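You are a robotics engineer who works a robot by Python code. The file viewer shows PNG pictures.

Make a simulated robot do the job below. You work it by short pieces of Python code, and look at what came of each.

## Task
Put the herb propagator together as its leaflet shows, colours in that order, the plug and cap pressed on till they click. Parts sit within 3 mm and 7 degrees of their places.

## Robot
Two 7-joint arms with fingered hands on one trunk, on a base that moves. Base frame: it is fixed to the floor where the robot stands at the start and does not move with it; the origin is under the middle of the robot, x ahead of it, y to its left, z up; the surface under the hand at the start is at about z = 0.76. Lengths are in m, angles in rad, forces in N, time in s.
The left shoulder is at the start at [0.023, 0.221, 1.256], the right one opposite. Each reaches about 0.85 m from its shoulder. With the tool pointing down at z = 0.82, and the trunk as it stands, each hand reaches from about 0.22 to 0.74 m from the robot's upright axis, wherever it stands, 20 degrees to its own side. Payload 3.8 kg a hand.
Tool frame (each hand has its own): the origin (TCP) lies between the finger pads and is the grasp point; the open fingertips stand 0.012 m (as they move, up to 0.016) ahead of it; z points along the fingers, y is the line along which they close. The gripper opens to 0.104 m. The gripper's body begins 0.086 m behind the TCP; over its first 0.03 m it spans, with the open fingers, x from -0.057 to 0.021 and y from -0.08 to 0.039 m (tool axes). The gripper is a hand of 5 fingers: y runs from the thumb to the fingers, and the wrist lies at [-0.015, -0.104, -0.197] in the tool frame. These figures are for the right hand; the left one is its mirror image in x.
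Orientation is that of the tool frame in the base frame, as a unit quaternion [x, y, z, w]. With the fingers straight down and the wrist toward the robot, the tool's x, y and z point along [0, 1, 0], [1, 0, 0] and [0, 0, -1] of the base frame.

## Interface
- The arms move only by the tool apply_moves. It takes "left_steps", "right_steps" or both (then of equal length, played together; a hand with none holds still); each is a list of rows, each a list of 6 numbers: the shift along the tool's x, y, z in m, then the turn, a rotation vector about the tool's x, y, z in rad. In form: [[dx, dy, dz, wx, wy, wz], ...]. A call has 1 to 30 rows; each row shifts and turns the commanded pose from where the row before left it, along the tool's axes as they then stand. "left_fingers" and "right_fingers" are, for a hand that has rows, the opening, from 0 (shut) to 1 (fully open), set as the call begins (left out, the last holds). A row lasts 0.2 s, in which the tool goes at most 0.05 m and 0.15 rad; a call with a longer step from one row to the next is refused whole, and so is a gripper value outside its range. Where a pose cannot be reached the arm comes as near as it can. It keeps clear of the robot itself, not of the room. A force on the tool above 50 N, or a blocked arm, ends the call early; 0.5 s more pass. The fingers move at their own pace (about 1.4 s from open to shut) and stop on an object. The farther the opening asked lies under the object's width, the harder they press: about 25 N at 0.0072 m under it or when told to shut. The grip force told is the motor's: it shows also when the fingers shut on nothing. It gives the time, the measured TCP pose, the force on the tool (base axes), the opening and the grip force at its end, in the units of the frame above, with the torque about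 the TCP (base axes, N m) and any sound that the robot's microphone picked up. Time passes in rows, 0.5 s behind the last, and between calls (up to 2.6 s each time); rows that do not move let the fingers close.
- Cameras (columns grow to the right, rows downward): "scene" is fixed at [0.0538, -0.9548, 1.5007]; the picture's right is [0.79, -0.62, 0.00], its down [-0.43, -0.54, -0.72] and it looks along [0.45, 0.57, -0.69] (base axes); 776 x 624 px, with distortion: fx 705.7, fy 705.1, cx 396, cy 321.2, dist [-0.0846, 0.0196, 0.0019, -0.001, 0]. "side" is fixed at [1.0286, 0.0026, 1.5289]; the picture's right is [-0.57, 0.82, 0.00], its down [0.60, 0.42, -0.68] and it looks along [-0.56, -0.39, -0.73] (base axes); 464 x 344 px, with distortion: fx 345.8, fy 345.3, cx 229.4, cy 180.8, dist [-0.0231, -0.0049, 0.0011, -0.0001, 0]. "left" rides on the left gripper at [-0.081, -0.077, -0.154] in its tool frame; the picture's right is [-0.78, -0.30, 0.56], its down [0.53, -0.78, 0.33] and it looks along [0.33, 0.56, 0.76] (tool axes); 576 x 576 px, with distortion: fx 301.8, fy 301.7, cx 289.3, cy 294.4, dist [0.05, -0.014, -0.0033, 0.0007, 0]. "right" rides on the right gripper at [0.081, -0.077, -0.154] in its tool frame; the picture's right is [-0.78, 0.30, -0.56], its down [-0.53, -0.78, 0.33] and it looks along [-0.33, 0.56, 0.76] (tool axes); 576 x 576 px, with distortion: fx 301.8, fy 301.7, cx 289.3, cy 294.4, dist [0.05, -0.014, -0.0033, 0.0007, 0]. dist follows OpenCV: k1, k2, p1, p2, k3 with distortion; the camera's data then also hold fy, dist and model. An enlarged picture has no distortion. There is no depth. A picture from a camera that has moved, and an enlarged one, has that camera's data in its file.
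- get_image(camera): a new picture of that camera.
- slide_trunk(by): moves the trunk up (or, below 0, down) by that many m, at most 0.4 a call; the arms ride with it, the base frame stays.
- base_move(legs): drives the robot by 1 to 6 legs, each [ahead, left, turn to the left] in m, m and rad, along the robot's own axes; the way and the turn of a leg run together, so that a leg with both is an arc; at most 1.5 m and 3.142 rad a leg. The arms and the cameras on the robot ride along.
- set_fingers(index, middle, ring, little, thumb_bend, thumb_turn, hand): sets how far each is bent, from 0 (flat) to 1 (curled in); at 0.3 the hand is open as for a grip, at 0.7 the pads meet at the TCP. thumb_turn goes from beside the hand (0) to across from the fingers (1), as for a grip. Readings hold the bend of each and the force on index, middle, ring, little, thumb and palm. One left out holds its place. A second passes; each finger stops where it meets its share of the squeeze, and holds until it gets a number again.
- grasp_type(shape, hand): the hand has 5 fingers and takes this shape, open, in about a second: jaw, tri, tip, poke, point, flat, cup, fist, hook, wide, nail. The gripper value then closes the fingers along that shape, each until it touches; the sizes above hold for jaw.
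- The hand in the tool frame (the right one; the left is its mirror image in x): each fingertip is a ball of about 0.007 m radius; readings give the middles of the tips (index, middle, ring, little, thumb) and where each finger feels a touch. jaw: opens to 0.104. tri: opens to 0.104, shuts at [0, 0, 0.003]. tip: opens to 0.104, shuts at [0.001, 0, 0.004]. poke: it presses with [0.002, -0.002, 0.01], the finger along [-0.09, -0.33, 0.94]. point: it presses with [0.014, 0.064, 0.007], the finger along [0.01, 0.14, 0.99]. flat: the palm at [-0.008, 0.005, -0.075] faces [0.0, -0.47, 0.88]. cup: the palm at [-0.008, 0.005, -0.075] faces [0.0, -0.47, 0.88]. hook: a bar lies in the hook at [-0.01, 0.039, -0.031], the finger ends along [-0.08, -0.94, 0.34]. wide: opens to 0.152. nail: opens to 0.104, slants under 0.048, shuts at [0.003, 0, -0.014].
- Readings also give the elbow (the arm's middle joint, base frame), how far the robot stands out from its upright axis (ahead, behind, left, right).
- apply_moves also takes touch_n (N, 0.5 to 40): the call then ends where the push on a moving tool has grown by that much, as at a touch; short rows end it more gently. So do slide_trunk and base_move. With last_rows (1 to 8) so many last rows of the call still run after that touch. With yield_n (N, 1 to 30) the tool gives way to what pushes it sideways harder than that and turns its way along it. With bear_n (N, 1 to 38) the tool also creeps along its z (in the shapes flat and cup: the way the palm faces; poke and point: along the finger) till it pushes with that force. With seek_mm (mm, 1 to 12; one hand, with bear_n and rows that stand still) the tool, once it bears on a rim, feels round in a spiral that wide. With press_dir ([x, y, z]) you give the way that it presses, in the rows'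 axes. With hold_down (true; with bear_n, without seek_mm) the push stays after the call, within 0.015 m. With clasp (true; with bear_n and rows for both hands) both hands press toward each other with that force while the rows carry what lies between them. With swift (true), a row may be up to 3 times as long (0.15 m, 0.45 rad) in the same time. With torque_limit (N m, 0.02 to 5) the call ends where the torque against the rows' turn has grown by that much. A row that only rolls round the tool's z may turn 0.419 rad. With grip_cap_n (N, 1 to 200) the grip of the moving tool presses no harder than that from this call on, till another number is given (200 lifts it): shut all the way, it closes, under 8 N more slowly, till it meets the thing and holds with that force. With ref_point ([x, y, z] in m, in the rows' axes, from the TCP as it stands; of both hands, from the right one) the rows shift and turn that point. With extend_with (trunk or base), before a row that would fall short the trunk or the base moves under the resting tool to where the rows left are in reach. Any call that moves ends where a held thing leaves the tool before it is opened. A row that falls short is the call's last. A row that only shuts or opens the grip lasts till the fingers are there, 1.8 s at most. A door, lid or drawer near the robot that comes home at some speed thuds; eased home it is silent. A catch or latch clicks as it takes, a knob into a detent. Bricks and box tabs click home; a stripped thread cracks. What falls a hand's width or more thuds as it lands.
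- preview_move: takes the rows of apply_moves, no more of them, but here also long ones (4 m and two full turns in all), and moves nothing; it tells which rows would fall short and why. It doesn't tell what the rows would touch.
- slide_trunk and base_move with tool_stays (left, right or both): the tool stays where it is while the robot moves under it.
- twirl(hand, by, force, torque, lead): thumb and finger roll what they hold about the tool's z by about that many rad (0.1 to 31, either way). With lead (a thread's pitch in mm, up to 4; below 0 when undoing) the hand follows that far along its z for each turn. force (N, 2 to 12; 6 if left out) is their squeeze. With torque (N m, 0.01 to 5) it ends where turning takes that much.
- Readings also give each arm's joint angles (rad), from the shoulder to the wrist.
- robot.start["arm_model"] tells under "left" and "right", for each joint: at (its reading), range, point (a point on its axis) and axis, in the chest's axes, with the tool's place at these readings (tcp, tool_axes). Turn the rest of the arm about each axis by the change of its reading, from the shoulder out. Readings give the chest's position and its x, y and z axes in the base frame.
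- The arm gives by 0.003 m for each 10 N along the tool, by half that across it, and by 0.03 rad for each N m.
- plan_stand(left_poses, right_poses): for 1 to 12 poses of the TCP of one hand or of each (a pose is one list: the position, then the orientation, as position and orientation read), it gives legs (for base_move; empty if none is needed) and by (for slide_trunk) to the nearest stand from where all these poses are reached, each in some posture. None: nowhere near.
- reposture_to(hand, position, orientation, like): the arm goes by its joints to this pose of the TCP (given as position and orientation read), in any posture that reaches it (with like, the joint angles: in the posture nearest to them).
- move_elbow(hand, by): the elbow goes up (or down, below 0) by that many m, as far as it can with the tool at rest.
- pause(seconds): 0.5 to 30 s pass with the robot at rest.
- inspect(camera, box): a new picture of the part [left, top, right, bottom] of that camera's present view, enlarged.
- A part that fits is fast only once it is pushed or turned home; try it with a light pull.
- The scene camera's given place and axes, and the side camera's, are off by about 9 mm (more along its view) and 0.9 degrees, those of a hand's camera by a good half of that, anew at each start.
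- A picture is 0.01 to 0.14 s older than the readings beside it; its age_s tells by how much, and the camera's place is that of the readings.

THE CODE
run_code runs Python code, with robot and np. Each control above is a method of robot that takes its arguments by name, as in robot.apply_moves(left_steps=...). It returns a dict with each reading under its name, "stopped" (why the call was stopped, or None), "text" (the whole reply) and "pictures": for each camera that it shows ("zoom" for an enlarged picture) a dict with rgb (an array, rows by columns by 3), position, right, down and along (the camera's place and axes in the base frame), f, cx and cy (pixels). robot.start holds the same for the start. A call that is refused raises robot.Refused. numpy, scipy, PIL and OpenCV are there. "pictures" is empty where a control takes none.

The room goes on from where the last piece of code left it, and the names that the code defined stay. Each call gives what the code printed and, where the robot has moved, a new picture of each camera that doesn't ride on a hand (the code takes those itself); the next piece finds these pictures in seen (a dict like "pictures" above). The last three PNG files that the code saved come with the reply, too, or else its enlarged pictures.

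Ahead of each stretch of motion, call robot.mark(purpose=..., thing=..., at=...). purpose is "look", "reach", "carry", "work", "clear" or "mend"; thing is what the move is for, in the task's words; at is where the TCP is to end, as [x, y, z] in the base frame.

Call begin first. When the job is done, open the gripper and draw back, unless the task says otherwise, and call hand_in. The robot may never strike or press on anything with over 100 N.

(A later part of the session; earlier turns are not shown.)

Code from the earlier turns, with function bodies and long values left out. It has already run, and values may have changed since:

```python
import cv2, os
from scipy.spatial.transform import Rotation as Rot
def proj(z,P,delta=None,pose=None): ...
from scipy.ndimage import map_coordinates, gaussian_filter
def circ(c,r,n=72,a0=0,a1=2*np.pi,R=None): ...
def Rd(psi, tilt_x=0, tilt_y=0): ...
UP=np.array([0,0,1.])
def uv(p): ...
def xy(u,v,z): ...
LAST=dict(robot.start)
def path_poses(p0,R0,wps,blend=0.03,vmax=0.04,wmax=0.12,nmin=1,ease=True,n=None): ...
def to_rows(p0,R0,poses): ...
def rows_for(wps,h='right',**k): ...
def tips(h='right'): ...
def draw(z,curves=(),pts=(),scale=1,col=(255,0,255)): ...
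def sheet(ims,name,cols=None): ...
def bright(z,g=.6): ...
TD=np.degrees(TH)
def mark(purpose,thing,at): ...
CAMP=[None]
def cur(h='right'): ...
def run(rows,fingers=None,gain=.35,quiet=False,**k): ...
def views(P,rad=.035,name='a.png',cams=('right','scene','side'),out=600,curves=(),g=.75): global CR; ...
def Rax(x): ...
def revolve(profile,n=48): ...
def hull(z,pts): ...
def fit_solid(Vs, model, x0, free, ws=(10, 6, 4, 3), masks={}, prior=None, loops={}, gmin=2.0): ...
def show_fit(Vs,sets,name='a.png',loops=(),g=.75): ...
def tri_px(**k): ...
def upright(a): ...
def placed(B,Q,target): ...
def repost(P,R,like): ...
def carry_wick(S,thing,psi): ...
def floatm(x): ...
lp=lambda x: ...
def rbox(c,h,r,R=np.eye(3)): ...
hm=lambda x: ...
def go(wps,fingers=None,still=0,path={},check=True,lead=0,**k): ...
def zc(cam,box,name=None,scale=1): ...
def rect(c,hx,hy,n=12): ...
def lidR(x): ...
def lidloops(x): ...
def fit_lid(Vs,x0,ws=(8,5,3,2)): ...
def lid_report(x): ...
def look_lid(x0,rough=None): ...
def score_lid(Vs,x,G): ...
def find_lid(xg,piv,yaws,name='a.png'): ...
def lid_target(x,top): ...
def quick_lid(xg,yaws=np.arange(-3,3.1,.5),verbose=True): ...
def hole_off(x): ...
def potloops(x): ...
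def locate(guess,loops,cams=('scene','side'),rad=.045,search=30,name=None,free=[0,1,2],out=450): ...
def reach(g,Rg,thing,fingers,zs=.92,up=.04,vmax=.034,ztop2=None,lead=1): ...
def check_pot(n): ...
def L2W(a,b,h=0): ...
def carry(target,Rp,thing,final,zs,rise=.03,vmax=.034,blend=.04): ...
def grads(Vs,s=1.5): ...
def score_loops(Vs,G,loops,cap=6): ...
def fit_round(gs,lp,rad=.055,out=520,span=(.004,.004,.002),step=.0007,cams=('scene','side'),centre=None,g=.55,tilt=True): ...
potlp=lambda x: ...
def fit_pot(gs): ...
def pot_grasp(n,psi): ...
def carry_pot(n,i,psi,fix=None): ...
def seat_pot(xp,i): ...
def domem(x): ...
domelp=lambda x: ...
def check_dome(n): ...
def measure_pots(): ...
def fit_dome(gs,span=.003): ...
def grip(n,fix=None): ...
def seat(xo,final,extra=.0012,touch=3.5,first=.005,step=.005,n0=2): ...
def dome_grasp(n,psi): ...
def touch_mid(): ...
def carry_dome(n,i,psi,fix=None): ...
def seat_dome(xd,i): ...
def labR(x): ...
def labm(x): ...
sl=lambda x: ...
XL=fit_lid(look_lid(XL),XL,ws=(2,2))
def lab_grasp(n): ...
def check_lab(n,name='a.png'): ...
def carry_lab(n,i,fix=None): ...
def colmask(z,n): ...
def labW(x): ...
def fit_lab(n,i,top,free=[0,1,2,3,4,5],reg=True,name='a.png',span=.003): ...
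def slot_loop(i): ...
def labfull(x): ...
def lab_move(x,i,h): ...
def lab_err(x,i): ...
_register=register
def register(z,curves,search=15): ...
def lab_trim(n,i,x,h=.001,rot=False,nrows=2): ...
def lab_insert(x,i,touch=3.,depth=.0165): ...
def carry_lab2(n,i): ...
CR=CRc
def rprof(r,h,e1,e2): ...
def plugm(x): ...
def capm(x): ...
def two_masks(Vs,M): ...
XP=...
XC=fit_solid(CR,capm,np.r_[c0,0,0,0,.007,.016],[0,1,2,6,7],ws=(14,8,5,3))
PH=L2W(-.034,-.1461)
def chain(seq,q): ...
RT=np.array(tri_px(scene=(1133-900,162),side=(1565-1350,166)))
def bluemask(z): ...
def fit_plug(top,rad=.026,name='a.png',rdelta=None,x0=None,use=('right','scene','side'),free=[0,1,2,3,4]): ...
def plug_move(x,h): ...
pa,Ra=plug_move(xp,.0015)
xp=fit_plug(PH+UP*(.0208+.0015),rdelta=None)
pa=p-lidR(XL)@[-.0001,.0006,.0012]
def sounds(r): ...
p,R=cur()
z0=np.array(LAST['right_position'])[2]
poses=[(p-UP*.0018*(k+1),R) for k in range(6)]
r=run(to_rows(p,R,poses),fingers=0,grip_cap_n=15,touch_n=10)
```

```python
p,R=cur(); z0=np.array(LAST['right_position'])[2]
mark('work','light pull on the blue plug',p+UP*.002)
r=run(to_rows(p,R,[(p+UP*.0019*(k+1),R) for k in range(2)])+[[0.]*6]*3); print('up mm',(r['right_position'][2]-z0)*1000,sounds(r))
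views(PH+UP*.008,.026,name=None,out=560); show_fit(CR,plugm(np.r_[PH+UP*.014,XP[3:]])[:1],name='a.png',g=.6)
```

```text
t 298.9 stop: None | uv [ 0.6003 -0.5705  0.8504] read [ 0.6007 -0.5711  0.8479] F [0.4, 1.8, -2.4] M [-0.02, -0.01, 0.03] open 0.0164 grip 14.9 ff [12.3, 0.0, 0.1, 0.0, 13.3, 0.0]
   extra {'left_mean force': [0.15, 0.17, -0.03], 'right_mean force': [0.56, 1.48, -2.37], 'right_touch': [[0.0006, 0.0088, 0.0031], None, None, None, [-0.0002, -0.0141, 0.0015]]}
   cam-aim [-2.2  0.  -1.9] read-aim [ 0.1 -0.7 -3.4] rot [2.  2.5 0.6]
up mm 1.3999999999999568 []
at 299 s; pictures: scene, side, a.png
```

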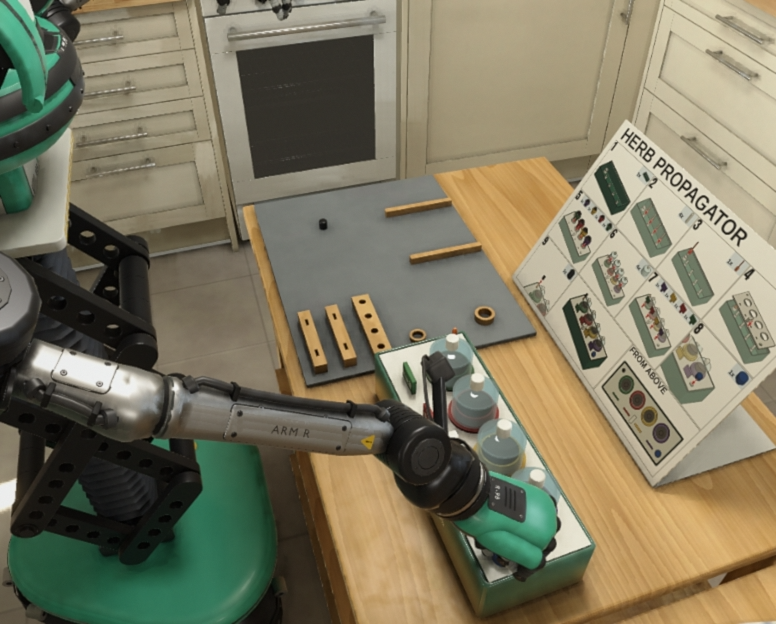

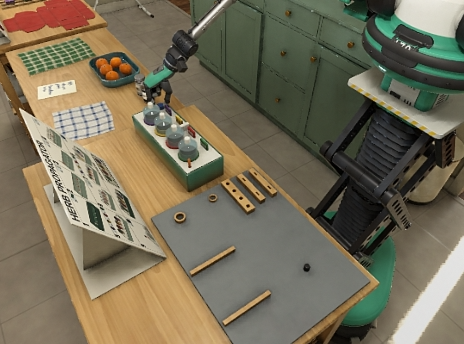

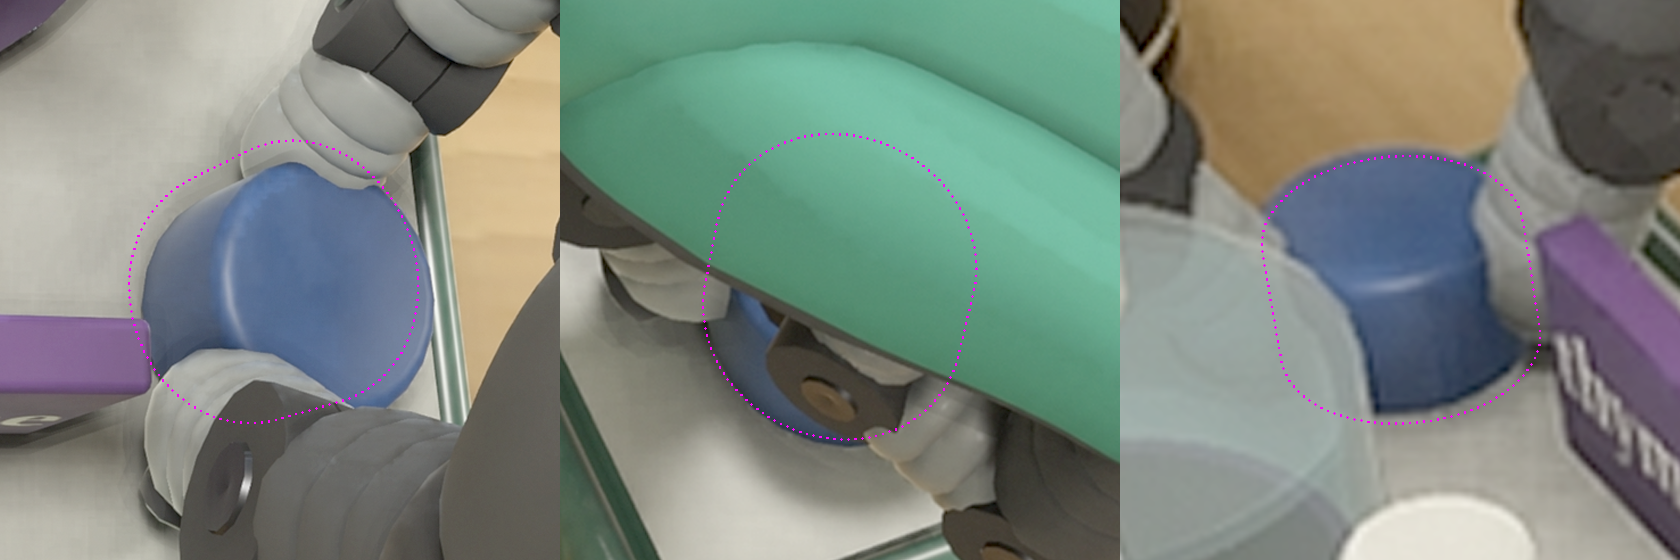

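```python
XC[6:]=[.00725,.0158]
Rg=Rd(TD+25,0,-18); g=XC[:3]-UP*.0062-Rg@np.array([0,-.0015,.0034])
p,R=cur()
wps=[(np.r_[p[:2],.92],R),(xy(.56,-.22,.925),Rd(TD,0,-8)),(np.r_[g[:2],.875],Rg),(g,Rg)]
rows=rows_for(wps,blend=.04,vmax=.042); print(len(rows),robot.preview_move(right_steps=rows)['text'][:300])
chain([('mid',wps[1][0],wps[1][1]),('cap',g,Rg),('rod',RT,Rd(TD-27,0,-18))],np.array(LAST['right_joint angles']))
mark('reach','black cap',g)
r=go(wps,fingers=.29,lead=2,path=dict(blend=.04,vmax=.042))
tp=tips(); print(np.array(LAST['right_fingertips'])[[0,4]])
views(XC[:3]-UP*.003,.03,name=None,cams=('right','scene','side','left'),out=450); show_fit(CR,capm(XC),name='a.png',loops=[circ(tp[i],.0003) for i in(0,4)])
```

```text
23 every row is in reach
right fingertips at the last pose, as now bent (base frame): [[0.591, -0.078, 0.779], [0.577, -0.07, 0.841], [0.576, -0.083, 0.853], [0.576, -0.093, 0.861], [0.563, -0.082, 0.781]]
mid [ 0.81  1.13 -1.19  2.28  0.45 -1.33  1.15] 0.0 [ 0.28 -0.48  1.16]
cap [ 0.83 -0.07 -1.58  1.25  0.09 -1.28  1.02] 0.0 [ 0.38 -0.18  1.05]
rod [ 0.86  0.74 -1.18  1.67  0.32 -1.58  1.24] 0.0 [ 0.35 -0.41  1.11]
t 305.1 stop: None | uv [0.5706 0.1285 0.7829] read [0.5707 0.1296 0.784 ] F [-0.4, 0.4, -0.1] M [-0.01, -0.02, -0.02] open 0.0313 grip 0.0 ff [0.1, 0.1, 0.1, 0.0, 0.0, 0.1]
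   cam-aim [-1.7  0.   2.4] read-aim [-0.3  1.2  1.8] rot [-0.1  7.9 -4.4]
   q [0.827, -0.075, -1.564, 1.239, 0.089, -1.285, 1.012]
[[ 0.0003  0.0224  0.0045]
 [-0.0008 -0.0232  0.0035]]
at 305 s; pictures: scene, side, a.png
```

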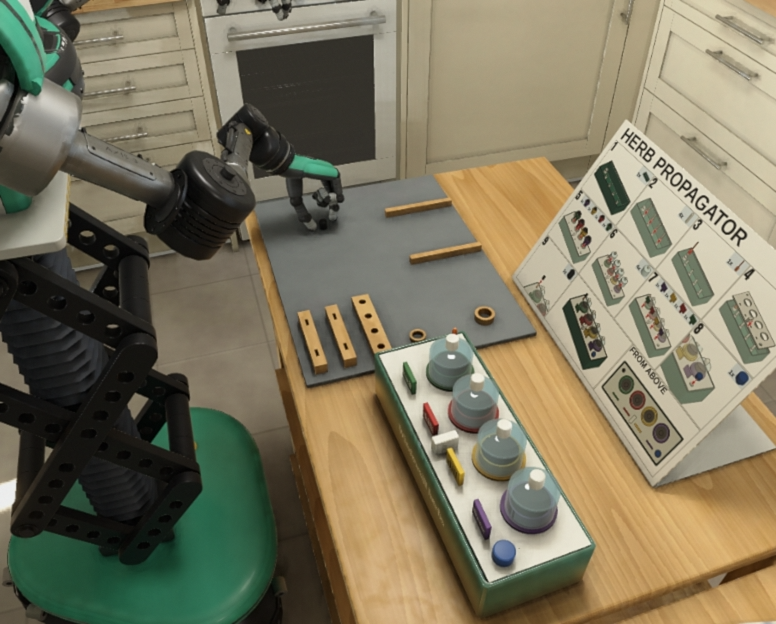

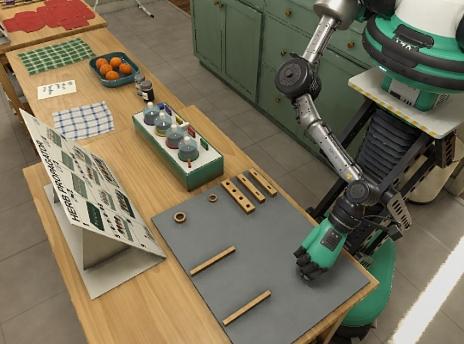

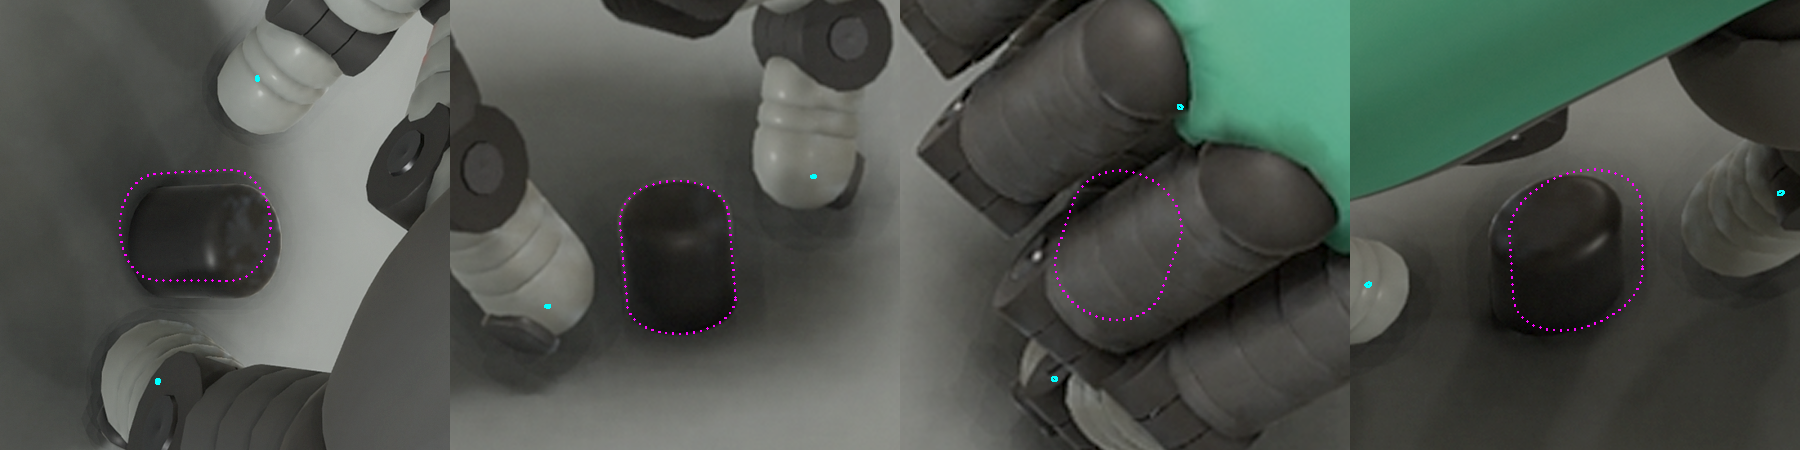

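```python
views(XC[:3]-UP*.003,.03,name=None,cams=('right','scene','side'),out=700)
z=CR['right']; print(CAMP[0][0],cur()[0])
xr=fit_solid({'right':bright(z,.5)},capm,XC+np.r_[-Rg[:,1]*.002-Rg[:,0]*.001,np.zeros(5)],[0,1],ws=(14,8,5,3))
print(uv(xr[:3]-XC[:3])*1000)
im=[draw(bright(CR[c],.55),[circ(tp[i],.0003) for i in(0,4)]) for c in('scene','side')]
show_fit({'right':z},capm(xr),name='b.png',g=.5); sheet(im,'a.png')
```

```text
[ 0.5782 -0.0792  0.7846] [ 0.5795 -0.0795  0.7829]
fit: inliers 0.66 124
[ 0.0247 -2.5922  0.309 ]
at 305 s; pictures: b.png, a.png
```

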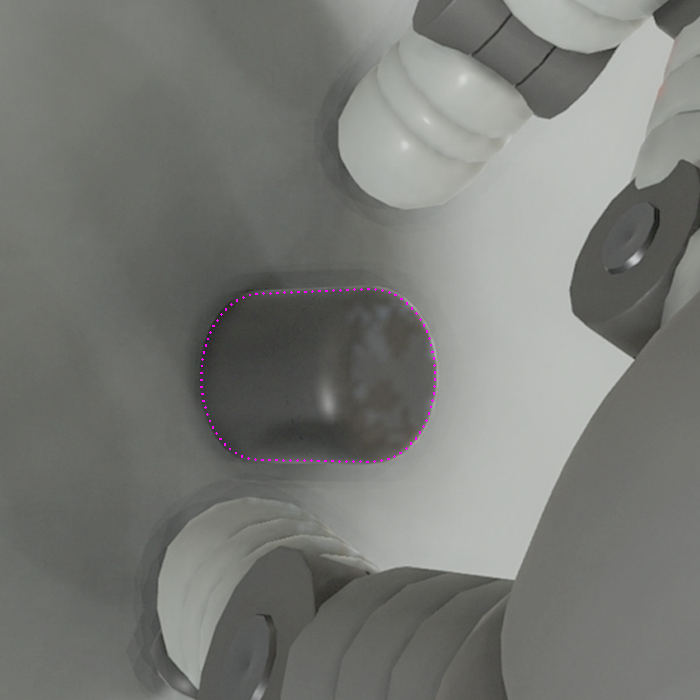

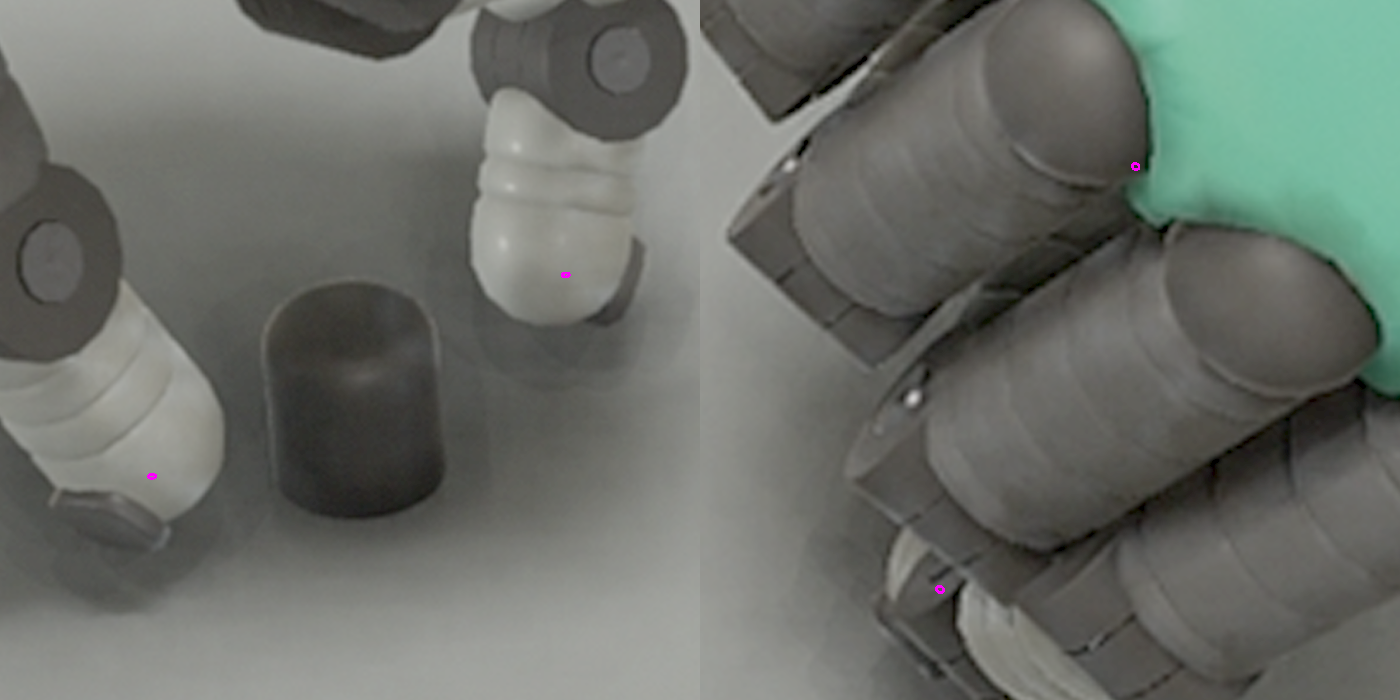

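```python
d=proj(z,xr[None,:3]-UP*.008)[0]-proj(z,XC[None,:3]-UP*.008)[0]; CR['right']['cx']+=d[0]; CR['right']['cy']+=d[1]
bi=np.array(tri_px(right=(413,135),scene=(551,245))); bt=np.array(tri_px(right=(245,585),scene=(140,436)))
H=Rd(TD+25); Ax=np.c_[H[:,0],H[:,1],UP]
print('index',Ax.T@(bi-XC[:3])*1000,'thumb',Ax.T@(bt-XC[:3])*1000)
print('model',Ax.T@(tp[0]-XC[:3])*1000,Ax.T@(tp[4]-XC[:3])*1000)
```

```text
index [ 2.3546 23.6272 -4.8933] thumb [  3.2275 -20.5682  -4.1027]
model [ 0.294  23.6806 -6.5978] [ -0.4431 -21.9194  -5.3068]
at 305 s; pictures: none, as the robot has not moved
```

```python
p,R=cur()
go([(p+Ax@[-.0027,0,-.0016],R)],fingers=.22,path=dict(n=2))
tp=tips(); views(XC[:3]-UP*.003,.03,name=None,cams=('right','scene'),out=700)
sheet([draw(bright(CR[c],.55),[circ(tp[i],.0003) for i in(0,4)]) for c in CR],'a.png')
z=CR['right']; xr=fit_solid({'right':bright(z,.5)},capm,XC+np.r_[-Rg[:,1]*.001,np.zeros(5)],[0,1],ws=(18,12,8,5,3)); print(uv(xr[:3]-XC[:3])*1000)
```

```text
t 306.0 stop: None | uv [0.5717 0.1258 0.7815] read [0.5719 0.1257 0.7808] F [-1.1, 0.1, 1.6] M [0.02, 0.0, 0.03] open 0.0264 grip 12.9 ff [1.4, 0.0, 0.1, 0.0, 0.1, 0.0]
   extra {'right_touch': [[0.0035, 0.0167, 0.0114], None, None, None, None]}
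   cam-aim [-0.7 -1.2  1.4] read-aim [ 0.1 -0.3 -0.5] rot [ 2.8  6.4 -3.4]
fit: inliers 0.55 87
[ 1.3125 -2.2556  0.    ]
at 306 s; pictures: scene, side, a.png
```

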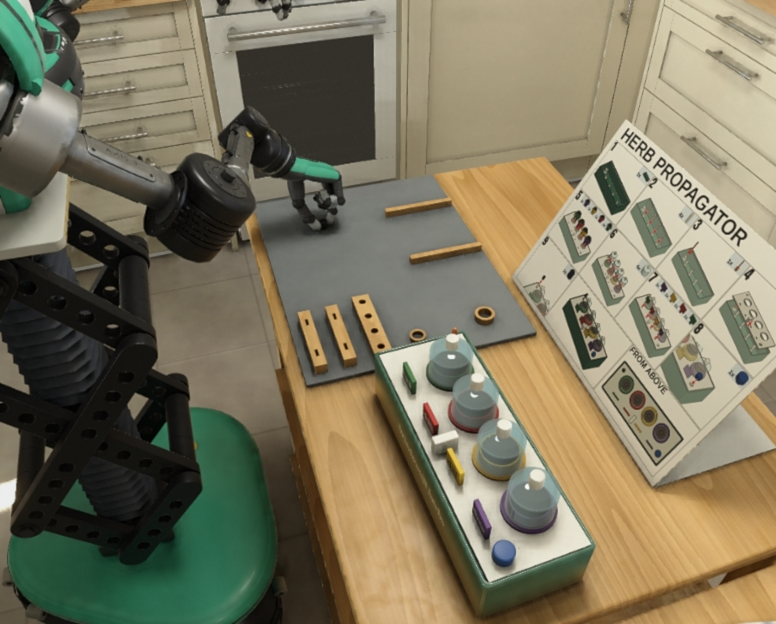

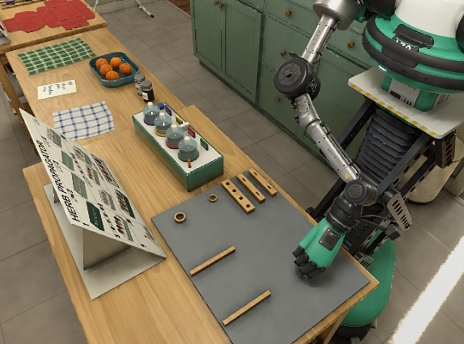

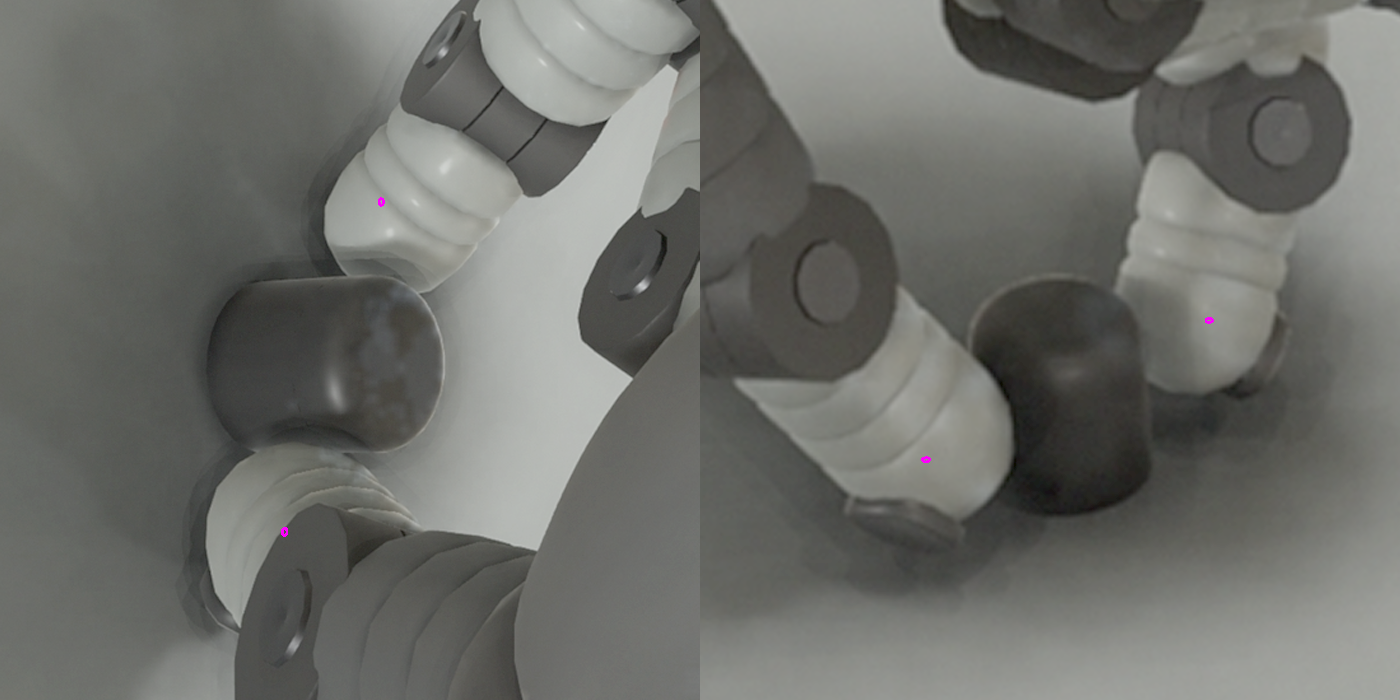

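```python
grip(10,fix=UP*.0013)
print(np.array(LAST['right_fingertips'])[[0,4]])
tp=tips(); views(XC[:3]-UP*.003,.03,name=None,cams=('right','scene','left'),out=600)
show_fit(CR,capm(XC),name='a.png',loops=[circ(tp[i],.0003) for i in(0,4)],g=.55)
```

```text
t 307.2 stop: None | uv [0.5718 0.1257 0.7829] read [0.5731 0.1257 0.782 ] F [-0.7, -0.1, -1.3] M [-0.01, -0.04, -0.01] open 0.0194 grip 10.1 ff [6.1, 0.0, 0.1, 0.1, 6.1, 0.1]
   extra {'left_mean force': [-0.09, -0.05, -0.16], 'right_mean force': [0.19, 0.0, -0.02], 'right_touch': [[0.0009, 0.0069, 0.001], None, None, None, [0.0001, -0.0073, 0.0005]]}
[[ 0.0008  0.0113  0.0015]
 [ 0.001  -0.014   0.0024]]
at 307 s; pictures: scene, side, a.png
```

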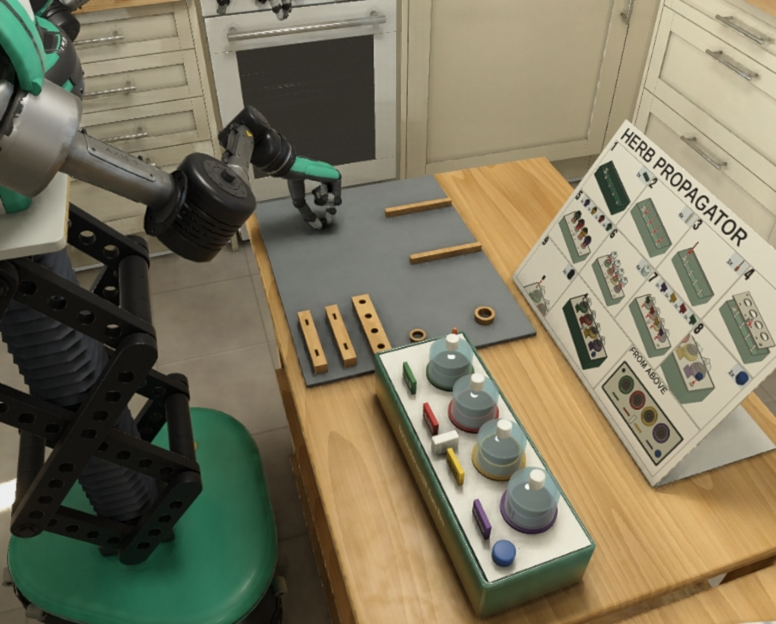

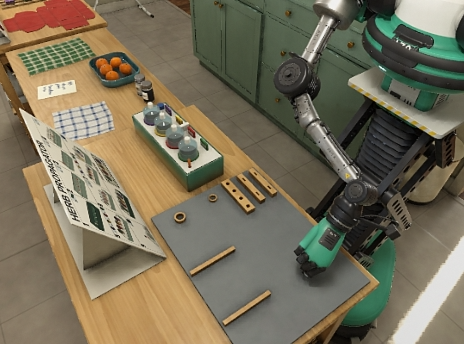

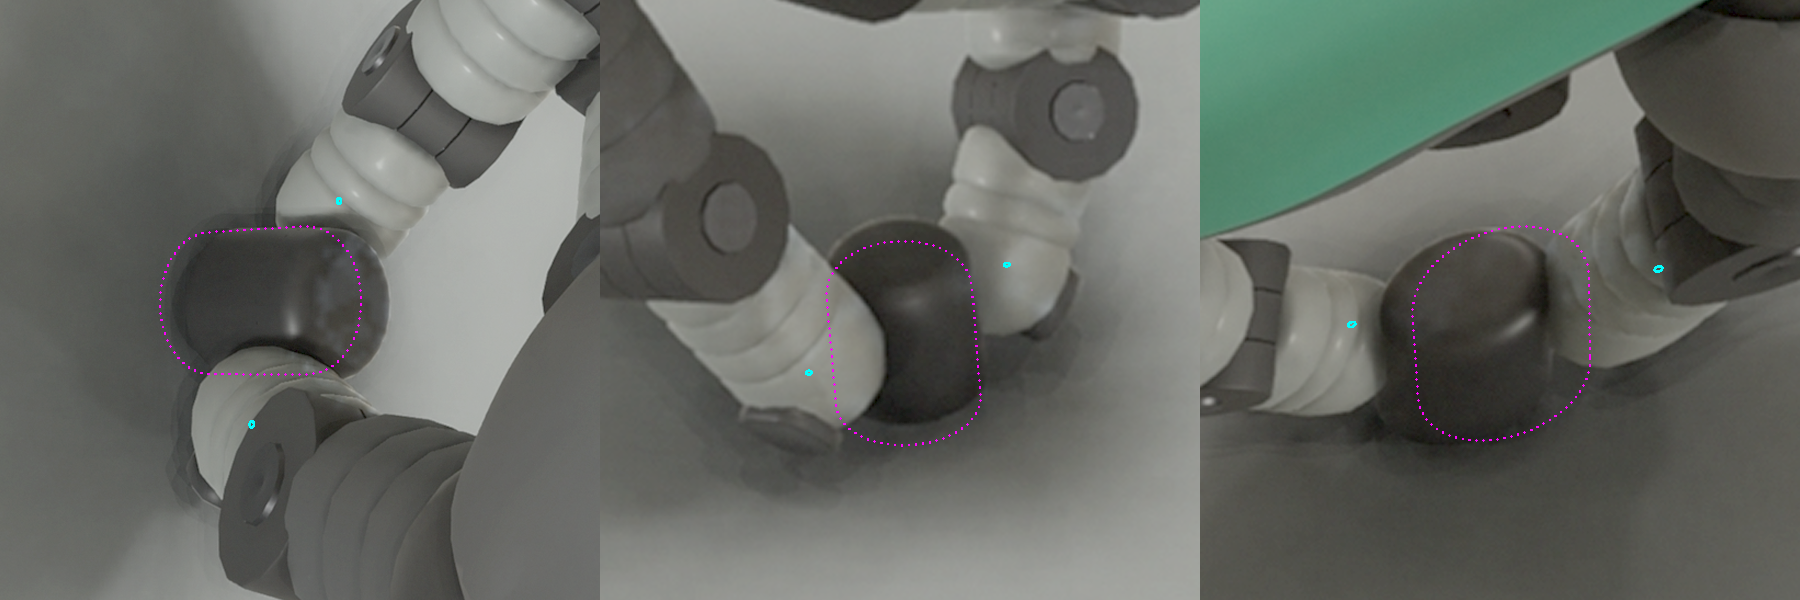

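```python
p,R=cur(); B=p+R@touch_mid()+UP*.0065
Q=Rot.from_rotvec([0,0,np.radians(-52)]).as_matrix()
CT=RT+UP*(.0158+.007)
t,Rp=placed(B,Q,CT)
mark('carry','black cap onto the float rod',t-UP*.018)
go([(p+UP*.03,R),(xy(.585,.08,.89),R),(np.r_[t[:2],.915],Rp),(t,Rp)],path=dict(blend=.035,vmax=.04))
views(RT+UP*.008,.034,name=None,out=600); show_fit(CR,capm(np.r_[CT,XC[3:]]),name='a.png',loops=[circ(RT,.0015)],g=.6)
```

```text
t 310.7 stop: None | uv [ 0.6577 -0.2734  0.8844] read [ 0.6589 -0.2739  0.8843] F [0.6, -0.3, 0.4] M [0.03, 0.0, -0.01] open 0.0179 grip 10.0 ff [6.5, 0.0, 0.0, 0.0, 6.4, 0.0]
   extra {'right_touch': [[0.0017, 0.0068, 0.0018], None, None, None, [0.0014, -0.0079, 0.0006]]}
   cam-aim [ 0.1 -0.   0.8] read-aim [ 1.6 -0.6  0. ] rot [1.  8.1 0.2]
   q [0.853, 0.738, -1.126, 1.686, 0.328, -1.618, 1.196]
at 311 s; pictures: scene, side, a.png
```

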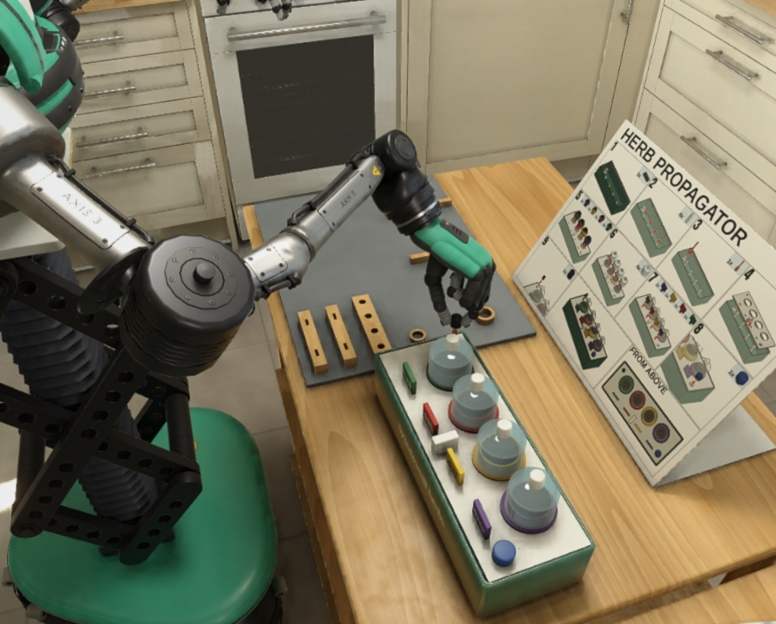

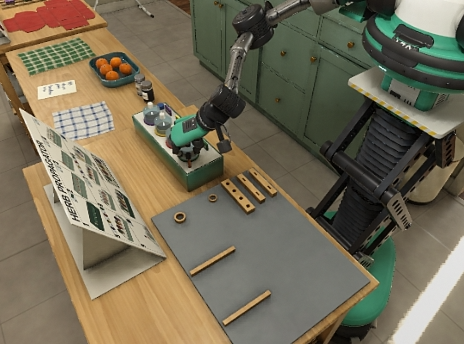

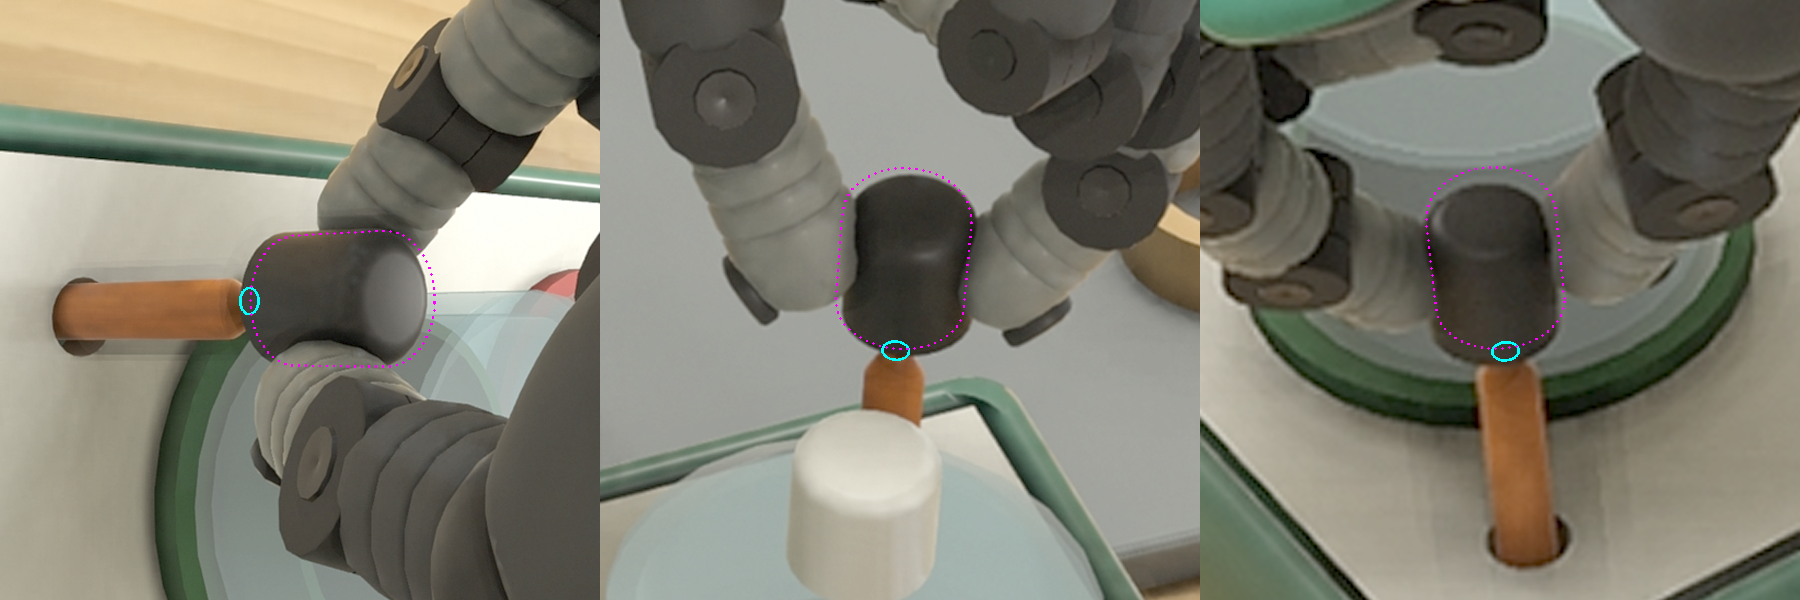

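```python
RH=L2W(.039,.1491)
def rodm(x):  # x: tip(3), foot xy(2)
    foot=np.r_[x[3:5],RH[2]]; a=x[:3]-foot; L=np.linalg.norm(a); Rr=upright(a/L).T
    return [revolve([(0,.0015),(-.004,.0034),(-L+.002,.0034)])@Rr.T+x[:3]]
def fit_cap(top,name='a.png',rad=.036,free=[0,1,2,3,4],ws=(12,8,5,3,2),x0=None):
    global XR
    views((top+RH)/2,rad,name=None,out=640)
    z=CR['right']; _register(z,[circ(RH,.005)],16)
    x=np.r_[top,0,0,0,XC[6:]] if x0 is None else x0.copy()
    Vs={c:bright(zz,.7) for c,zz in CR.items()}
    def mk(c):
        zz=CR[c]; a=cv2.GaussianBlur(zz['rgb'].astype(np.float32),(0,0),1.5)
        def f(u,j): return np.ones(len(u),bool)
        return f
    x=fit_solid(Vs,capm,x,free,ws=ws)
    def mr(c):
        def f(u,j):
            v,_,_,n2=hull(CR[c],capm(x)[0]); ok=(u@n2.T-(v*n2).sum(1)).max(1)>4
            a=CR[c]['rgb'].astype(float); o=((a[...,0]-a[...,2])>55)&((a[...,0]-a[...,1])>28); dt=cv2.distanceTransform((~o).astype(np.uint8),cv2.DIST_L2,3)
            return ok&(map_coordinates(dt,[u[:,1],u[:,0]],order=1,mode='nearest')<5)
        return f
    XR=fit_solid(Vs,rodm,XR,[0,1,3,4],ws=(6,4,3),masks={c:mr(c) for c in CR})
    bot=x[:3]-Rax(x)[:,2]*x[7]; Lr=lidR(XL)
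    print('rod tip',(Lr.T@(XR[:3]-RH)*1000).round(2),'foot',(Lr.T@(np.r_[XR[3:5],RH[2]]-RH)*1000).round(2))
    print('cap mouth - rod tip (lid axes, mm)',(Lr.T@(bot-XR[:3])*1000).round(2),'tilt deg',np.degrees(Lr.T@x[3:6]).round(1))
    show_fit(CR,capm(x)+rodm(XR),name=name,loops=[circ(RH,.005)],g=.6); return x
XR=np.r_[RT,RH[:2]]
xc=fit_cap(CT-UP*.0012)
```

```text
register right [4.9 8. ] 0.76
fit: inliers 0.83 212
fit: inliers 0.61 135
rod tip [ 0.55 -0.28 30.62] foot [ 0.79  0.8  -0.  ]
cap mouth - rod tip (lid axes, mm) [1.35 1.06 5.19] tilt deg [ 0.4 -1.4  0. ]
at 311 s; pictures: a.png
```

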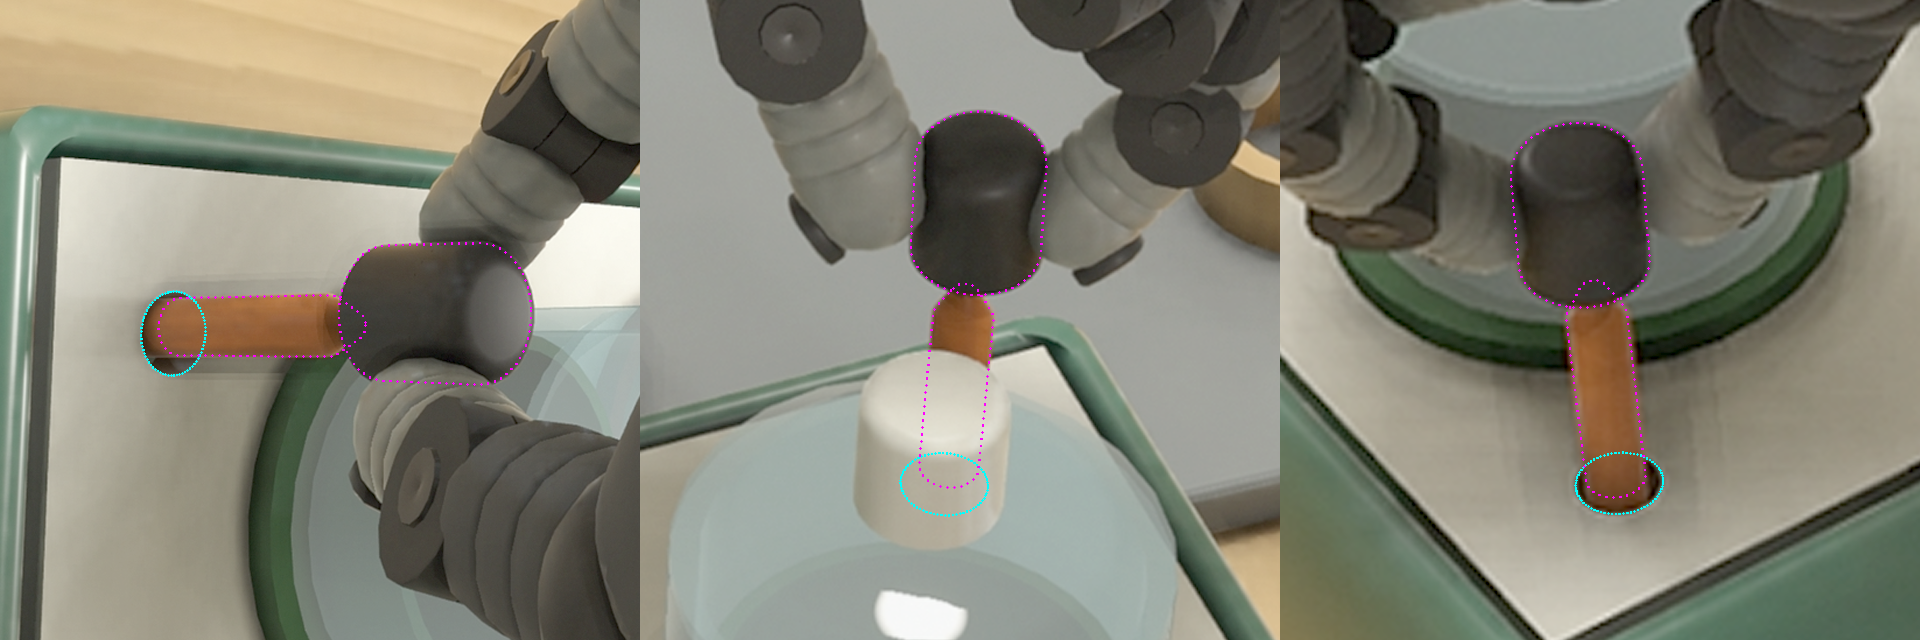

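```python
a=Rax(xc)[:,2]; bot=xc[:3]-a*xc[7]
pa,Ra=placed(bot,upright(a),RT+UP*.001); p,R=cur()
mark('work','press the black cap onto the rod',pa-UP*.013)
poses=path_poses(p,R,[(pa,Ra)],n=2,ease=False)+[(pa-UP*.014*(k+1)/6,Ra) for k in range(6)]
z0=np.array(LAST['right_position'])[2]
r=run(to_rows(p,R,poses),touch_n=4); print('down mm',(z0-r['right_position'][2])*1000,sounds(r))
dz=z0-r['right_position'][2]
xc=fit_cap(RT+UP*(.0158+.0052-dz))
```

```text
t 313.0 stop: stopped in row 8 (right hand): the force on the tool changed by as much as was asked; the commanded pose now lies on the row's line, as far along as the tool got | uv [ 0.6586 -0.2735  0.868 ] read [ 0.6591 -0.2737  0.8672] F [-0.2, -0.3, 2.0] M [0.0, 0.03, 0.0] open 0.0182 grip 10.0 ff [6.7, 0.1, 0.1, 0.0, 6.3, 0.0]
   extra {'right_touch': [[0.0016, 0.007, 0.0027], None, None, None, [0.0014, -0.0073, 0.0007]], 'stopped in row 8 (right hand)': "the force on the tool changed by as much as was asked; the commanded pose now lies on the row's line, as far along as the tool got"}
   cam-aim [1.4 0.5 2.7] read-aim [2.3 0.1 1. ] rot [ 2.8  0.4 -0. ]
down mm 17.100000000000005 []
register right [3.6 1.8] 0.68
fit: inliers 0.87 204
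fit: inliers 0.88 43
rod tip [ 1.1   3.93 30.61] foot [ 1.08  0.61 -0.  ]
cap mouth - rod tip (lid axes, mm) [ 0.49 -2.07 -9.15] tilt deg [ 4.1  0.4 -0. ]
at 313 s; pictures: scene, side, a.png
```

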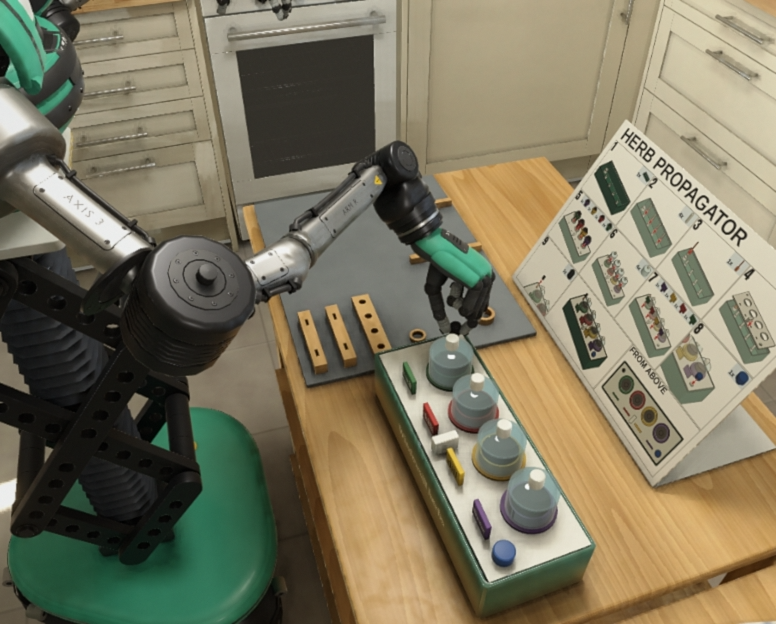

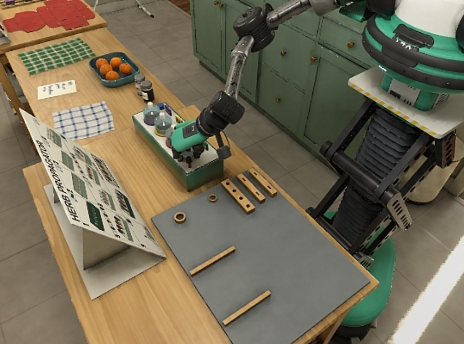

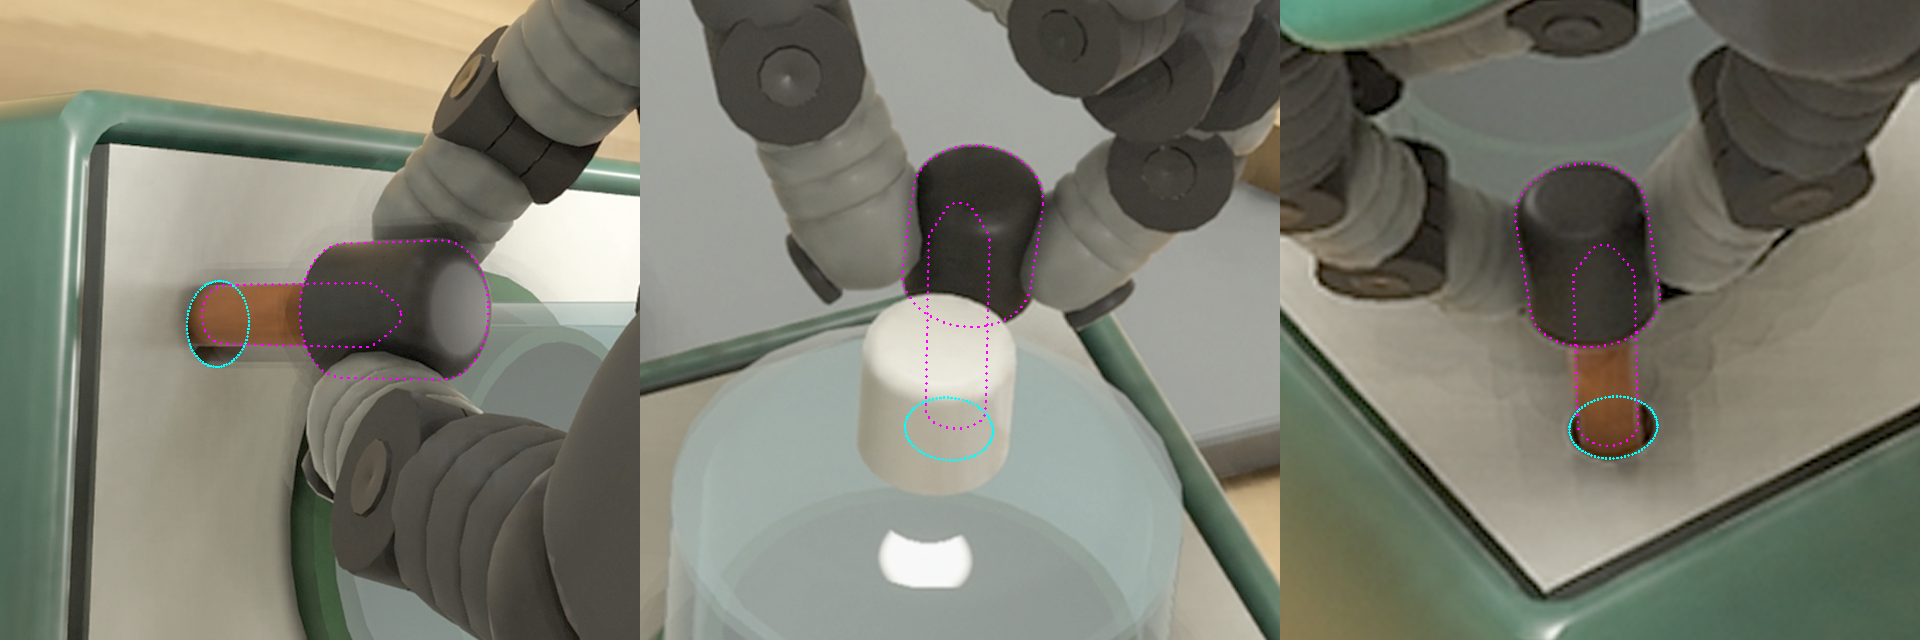

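```python
p,R=cur(); z0=np.array(LAST['right_position'])[2]; top0=xc[:3].copy()
poses=[(p-lidR(XL)[:,0]*.0004-UP*.0018*(k+1),R) for k in range(6)]
r=run(to_rows(p,R,poses),fingers=0,grip_cap_n=15,touch_n=13); dz=z0-r['right_position'][2]; print('down mm',dz*1000,sounds(r))
XR=np.r_[RT,RH[:2]+(RT-RH)[:2]]
xc=fit_cap(top0-UP*min(dz,.003))
```

```text
t 314.5 stop: None | uv [ 0.658  -0.2733  0.8586] read [ 0.6581 -0.2728  0.8602] F [0.2, -0.1, 7.8] M [-0.01, 0.01, -0.03] open 0.0143 grip 14.9 ff [11.2, 0.0, 0.0, 0.0, 11.0, 0.1]
   extra {'right_touch': [[0.0023, 0.0061, 0.0027], None, None, None, [0.0002, -0.0078, 0.0007]], 'heard': 'snap'}
   cam-aim [-1.2  0.4  4.5] read-aim [-0.1  0.7  3. ] rot [ 1.8 -2.  -1.4]
down mm 7.000000000000006 ['heard: snap']
register right [11.6  8.8] 0.6
fit: inliers 0.84 153
fit: inliers 0.95 19
rod tip [  1.45 -14.17  30.64] foot [ 0.61  4.   -0.01]
cap mouth - rod tip (lid axes, mm) [ 0.78 14.44 -9.82] tilt deg [-8.9 -5.   0. ]
at 315 s; pictures: scene, side, a.png
```

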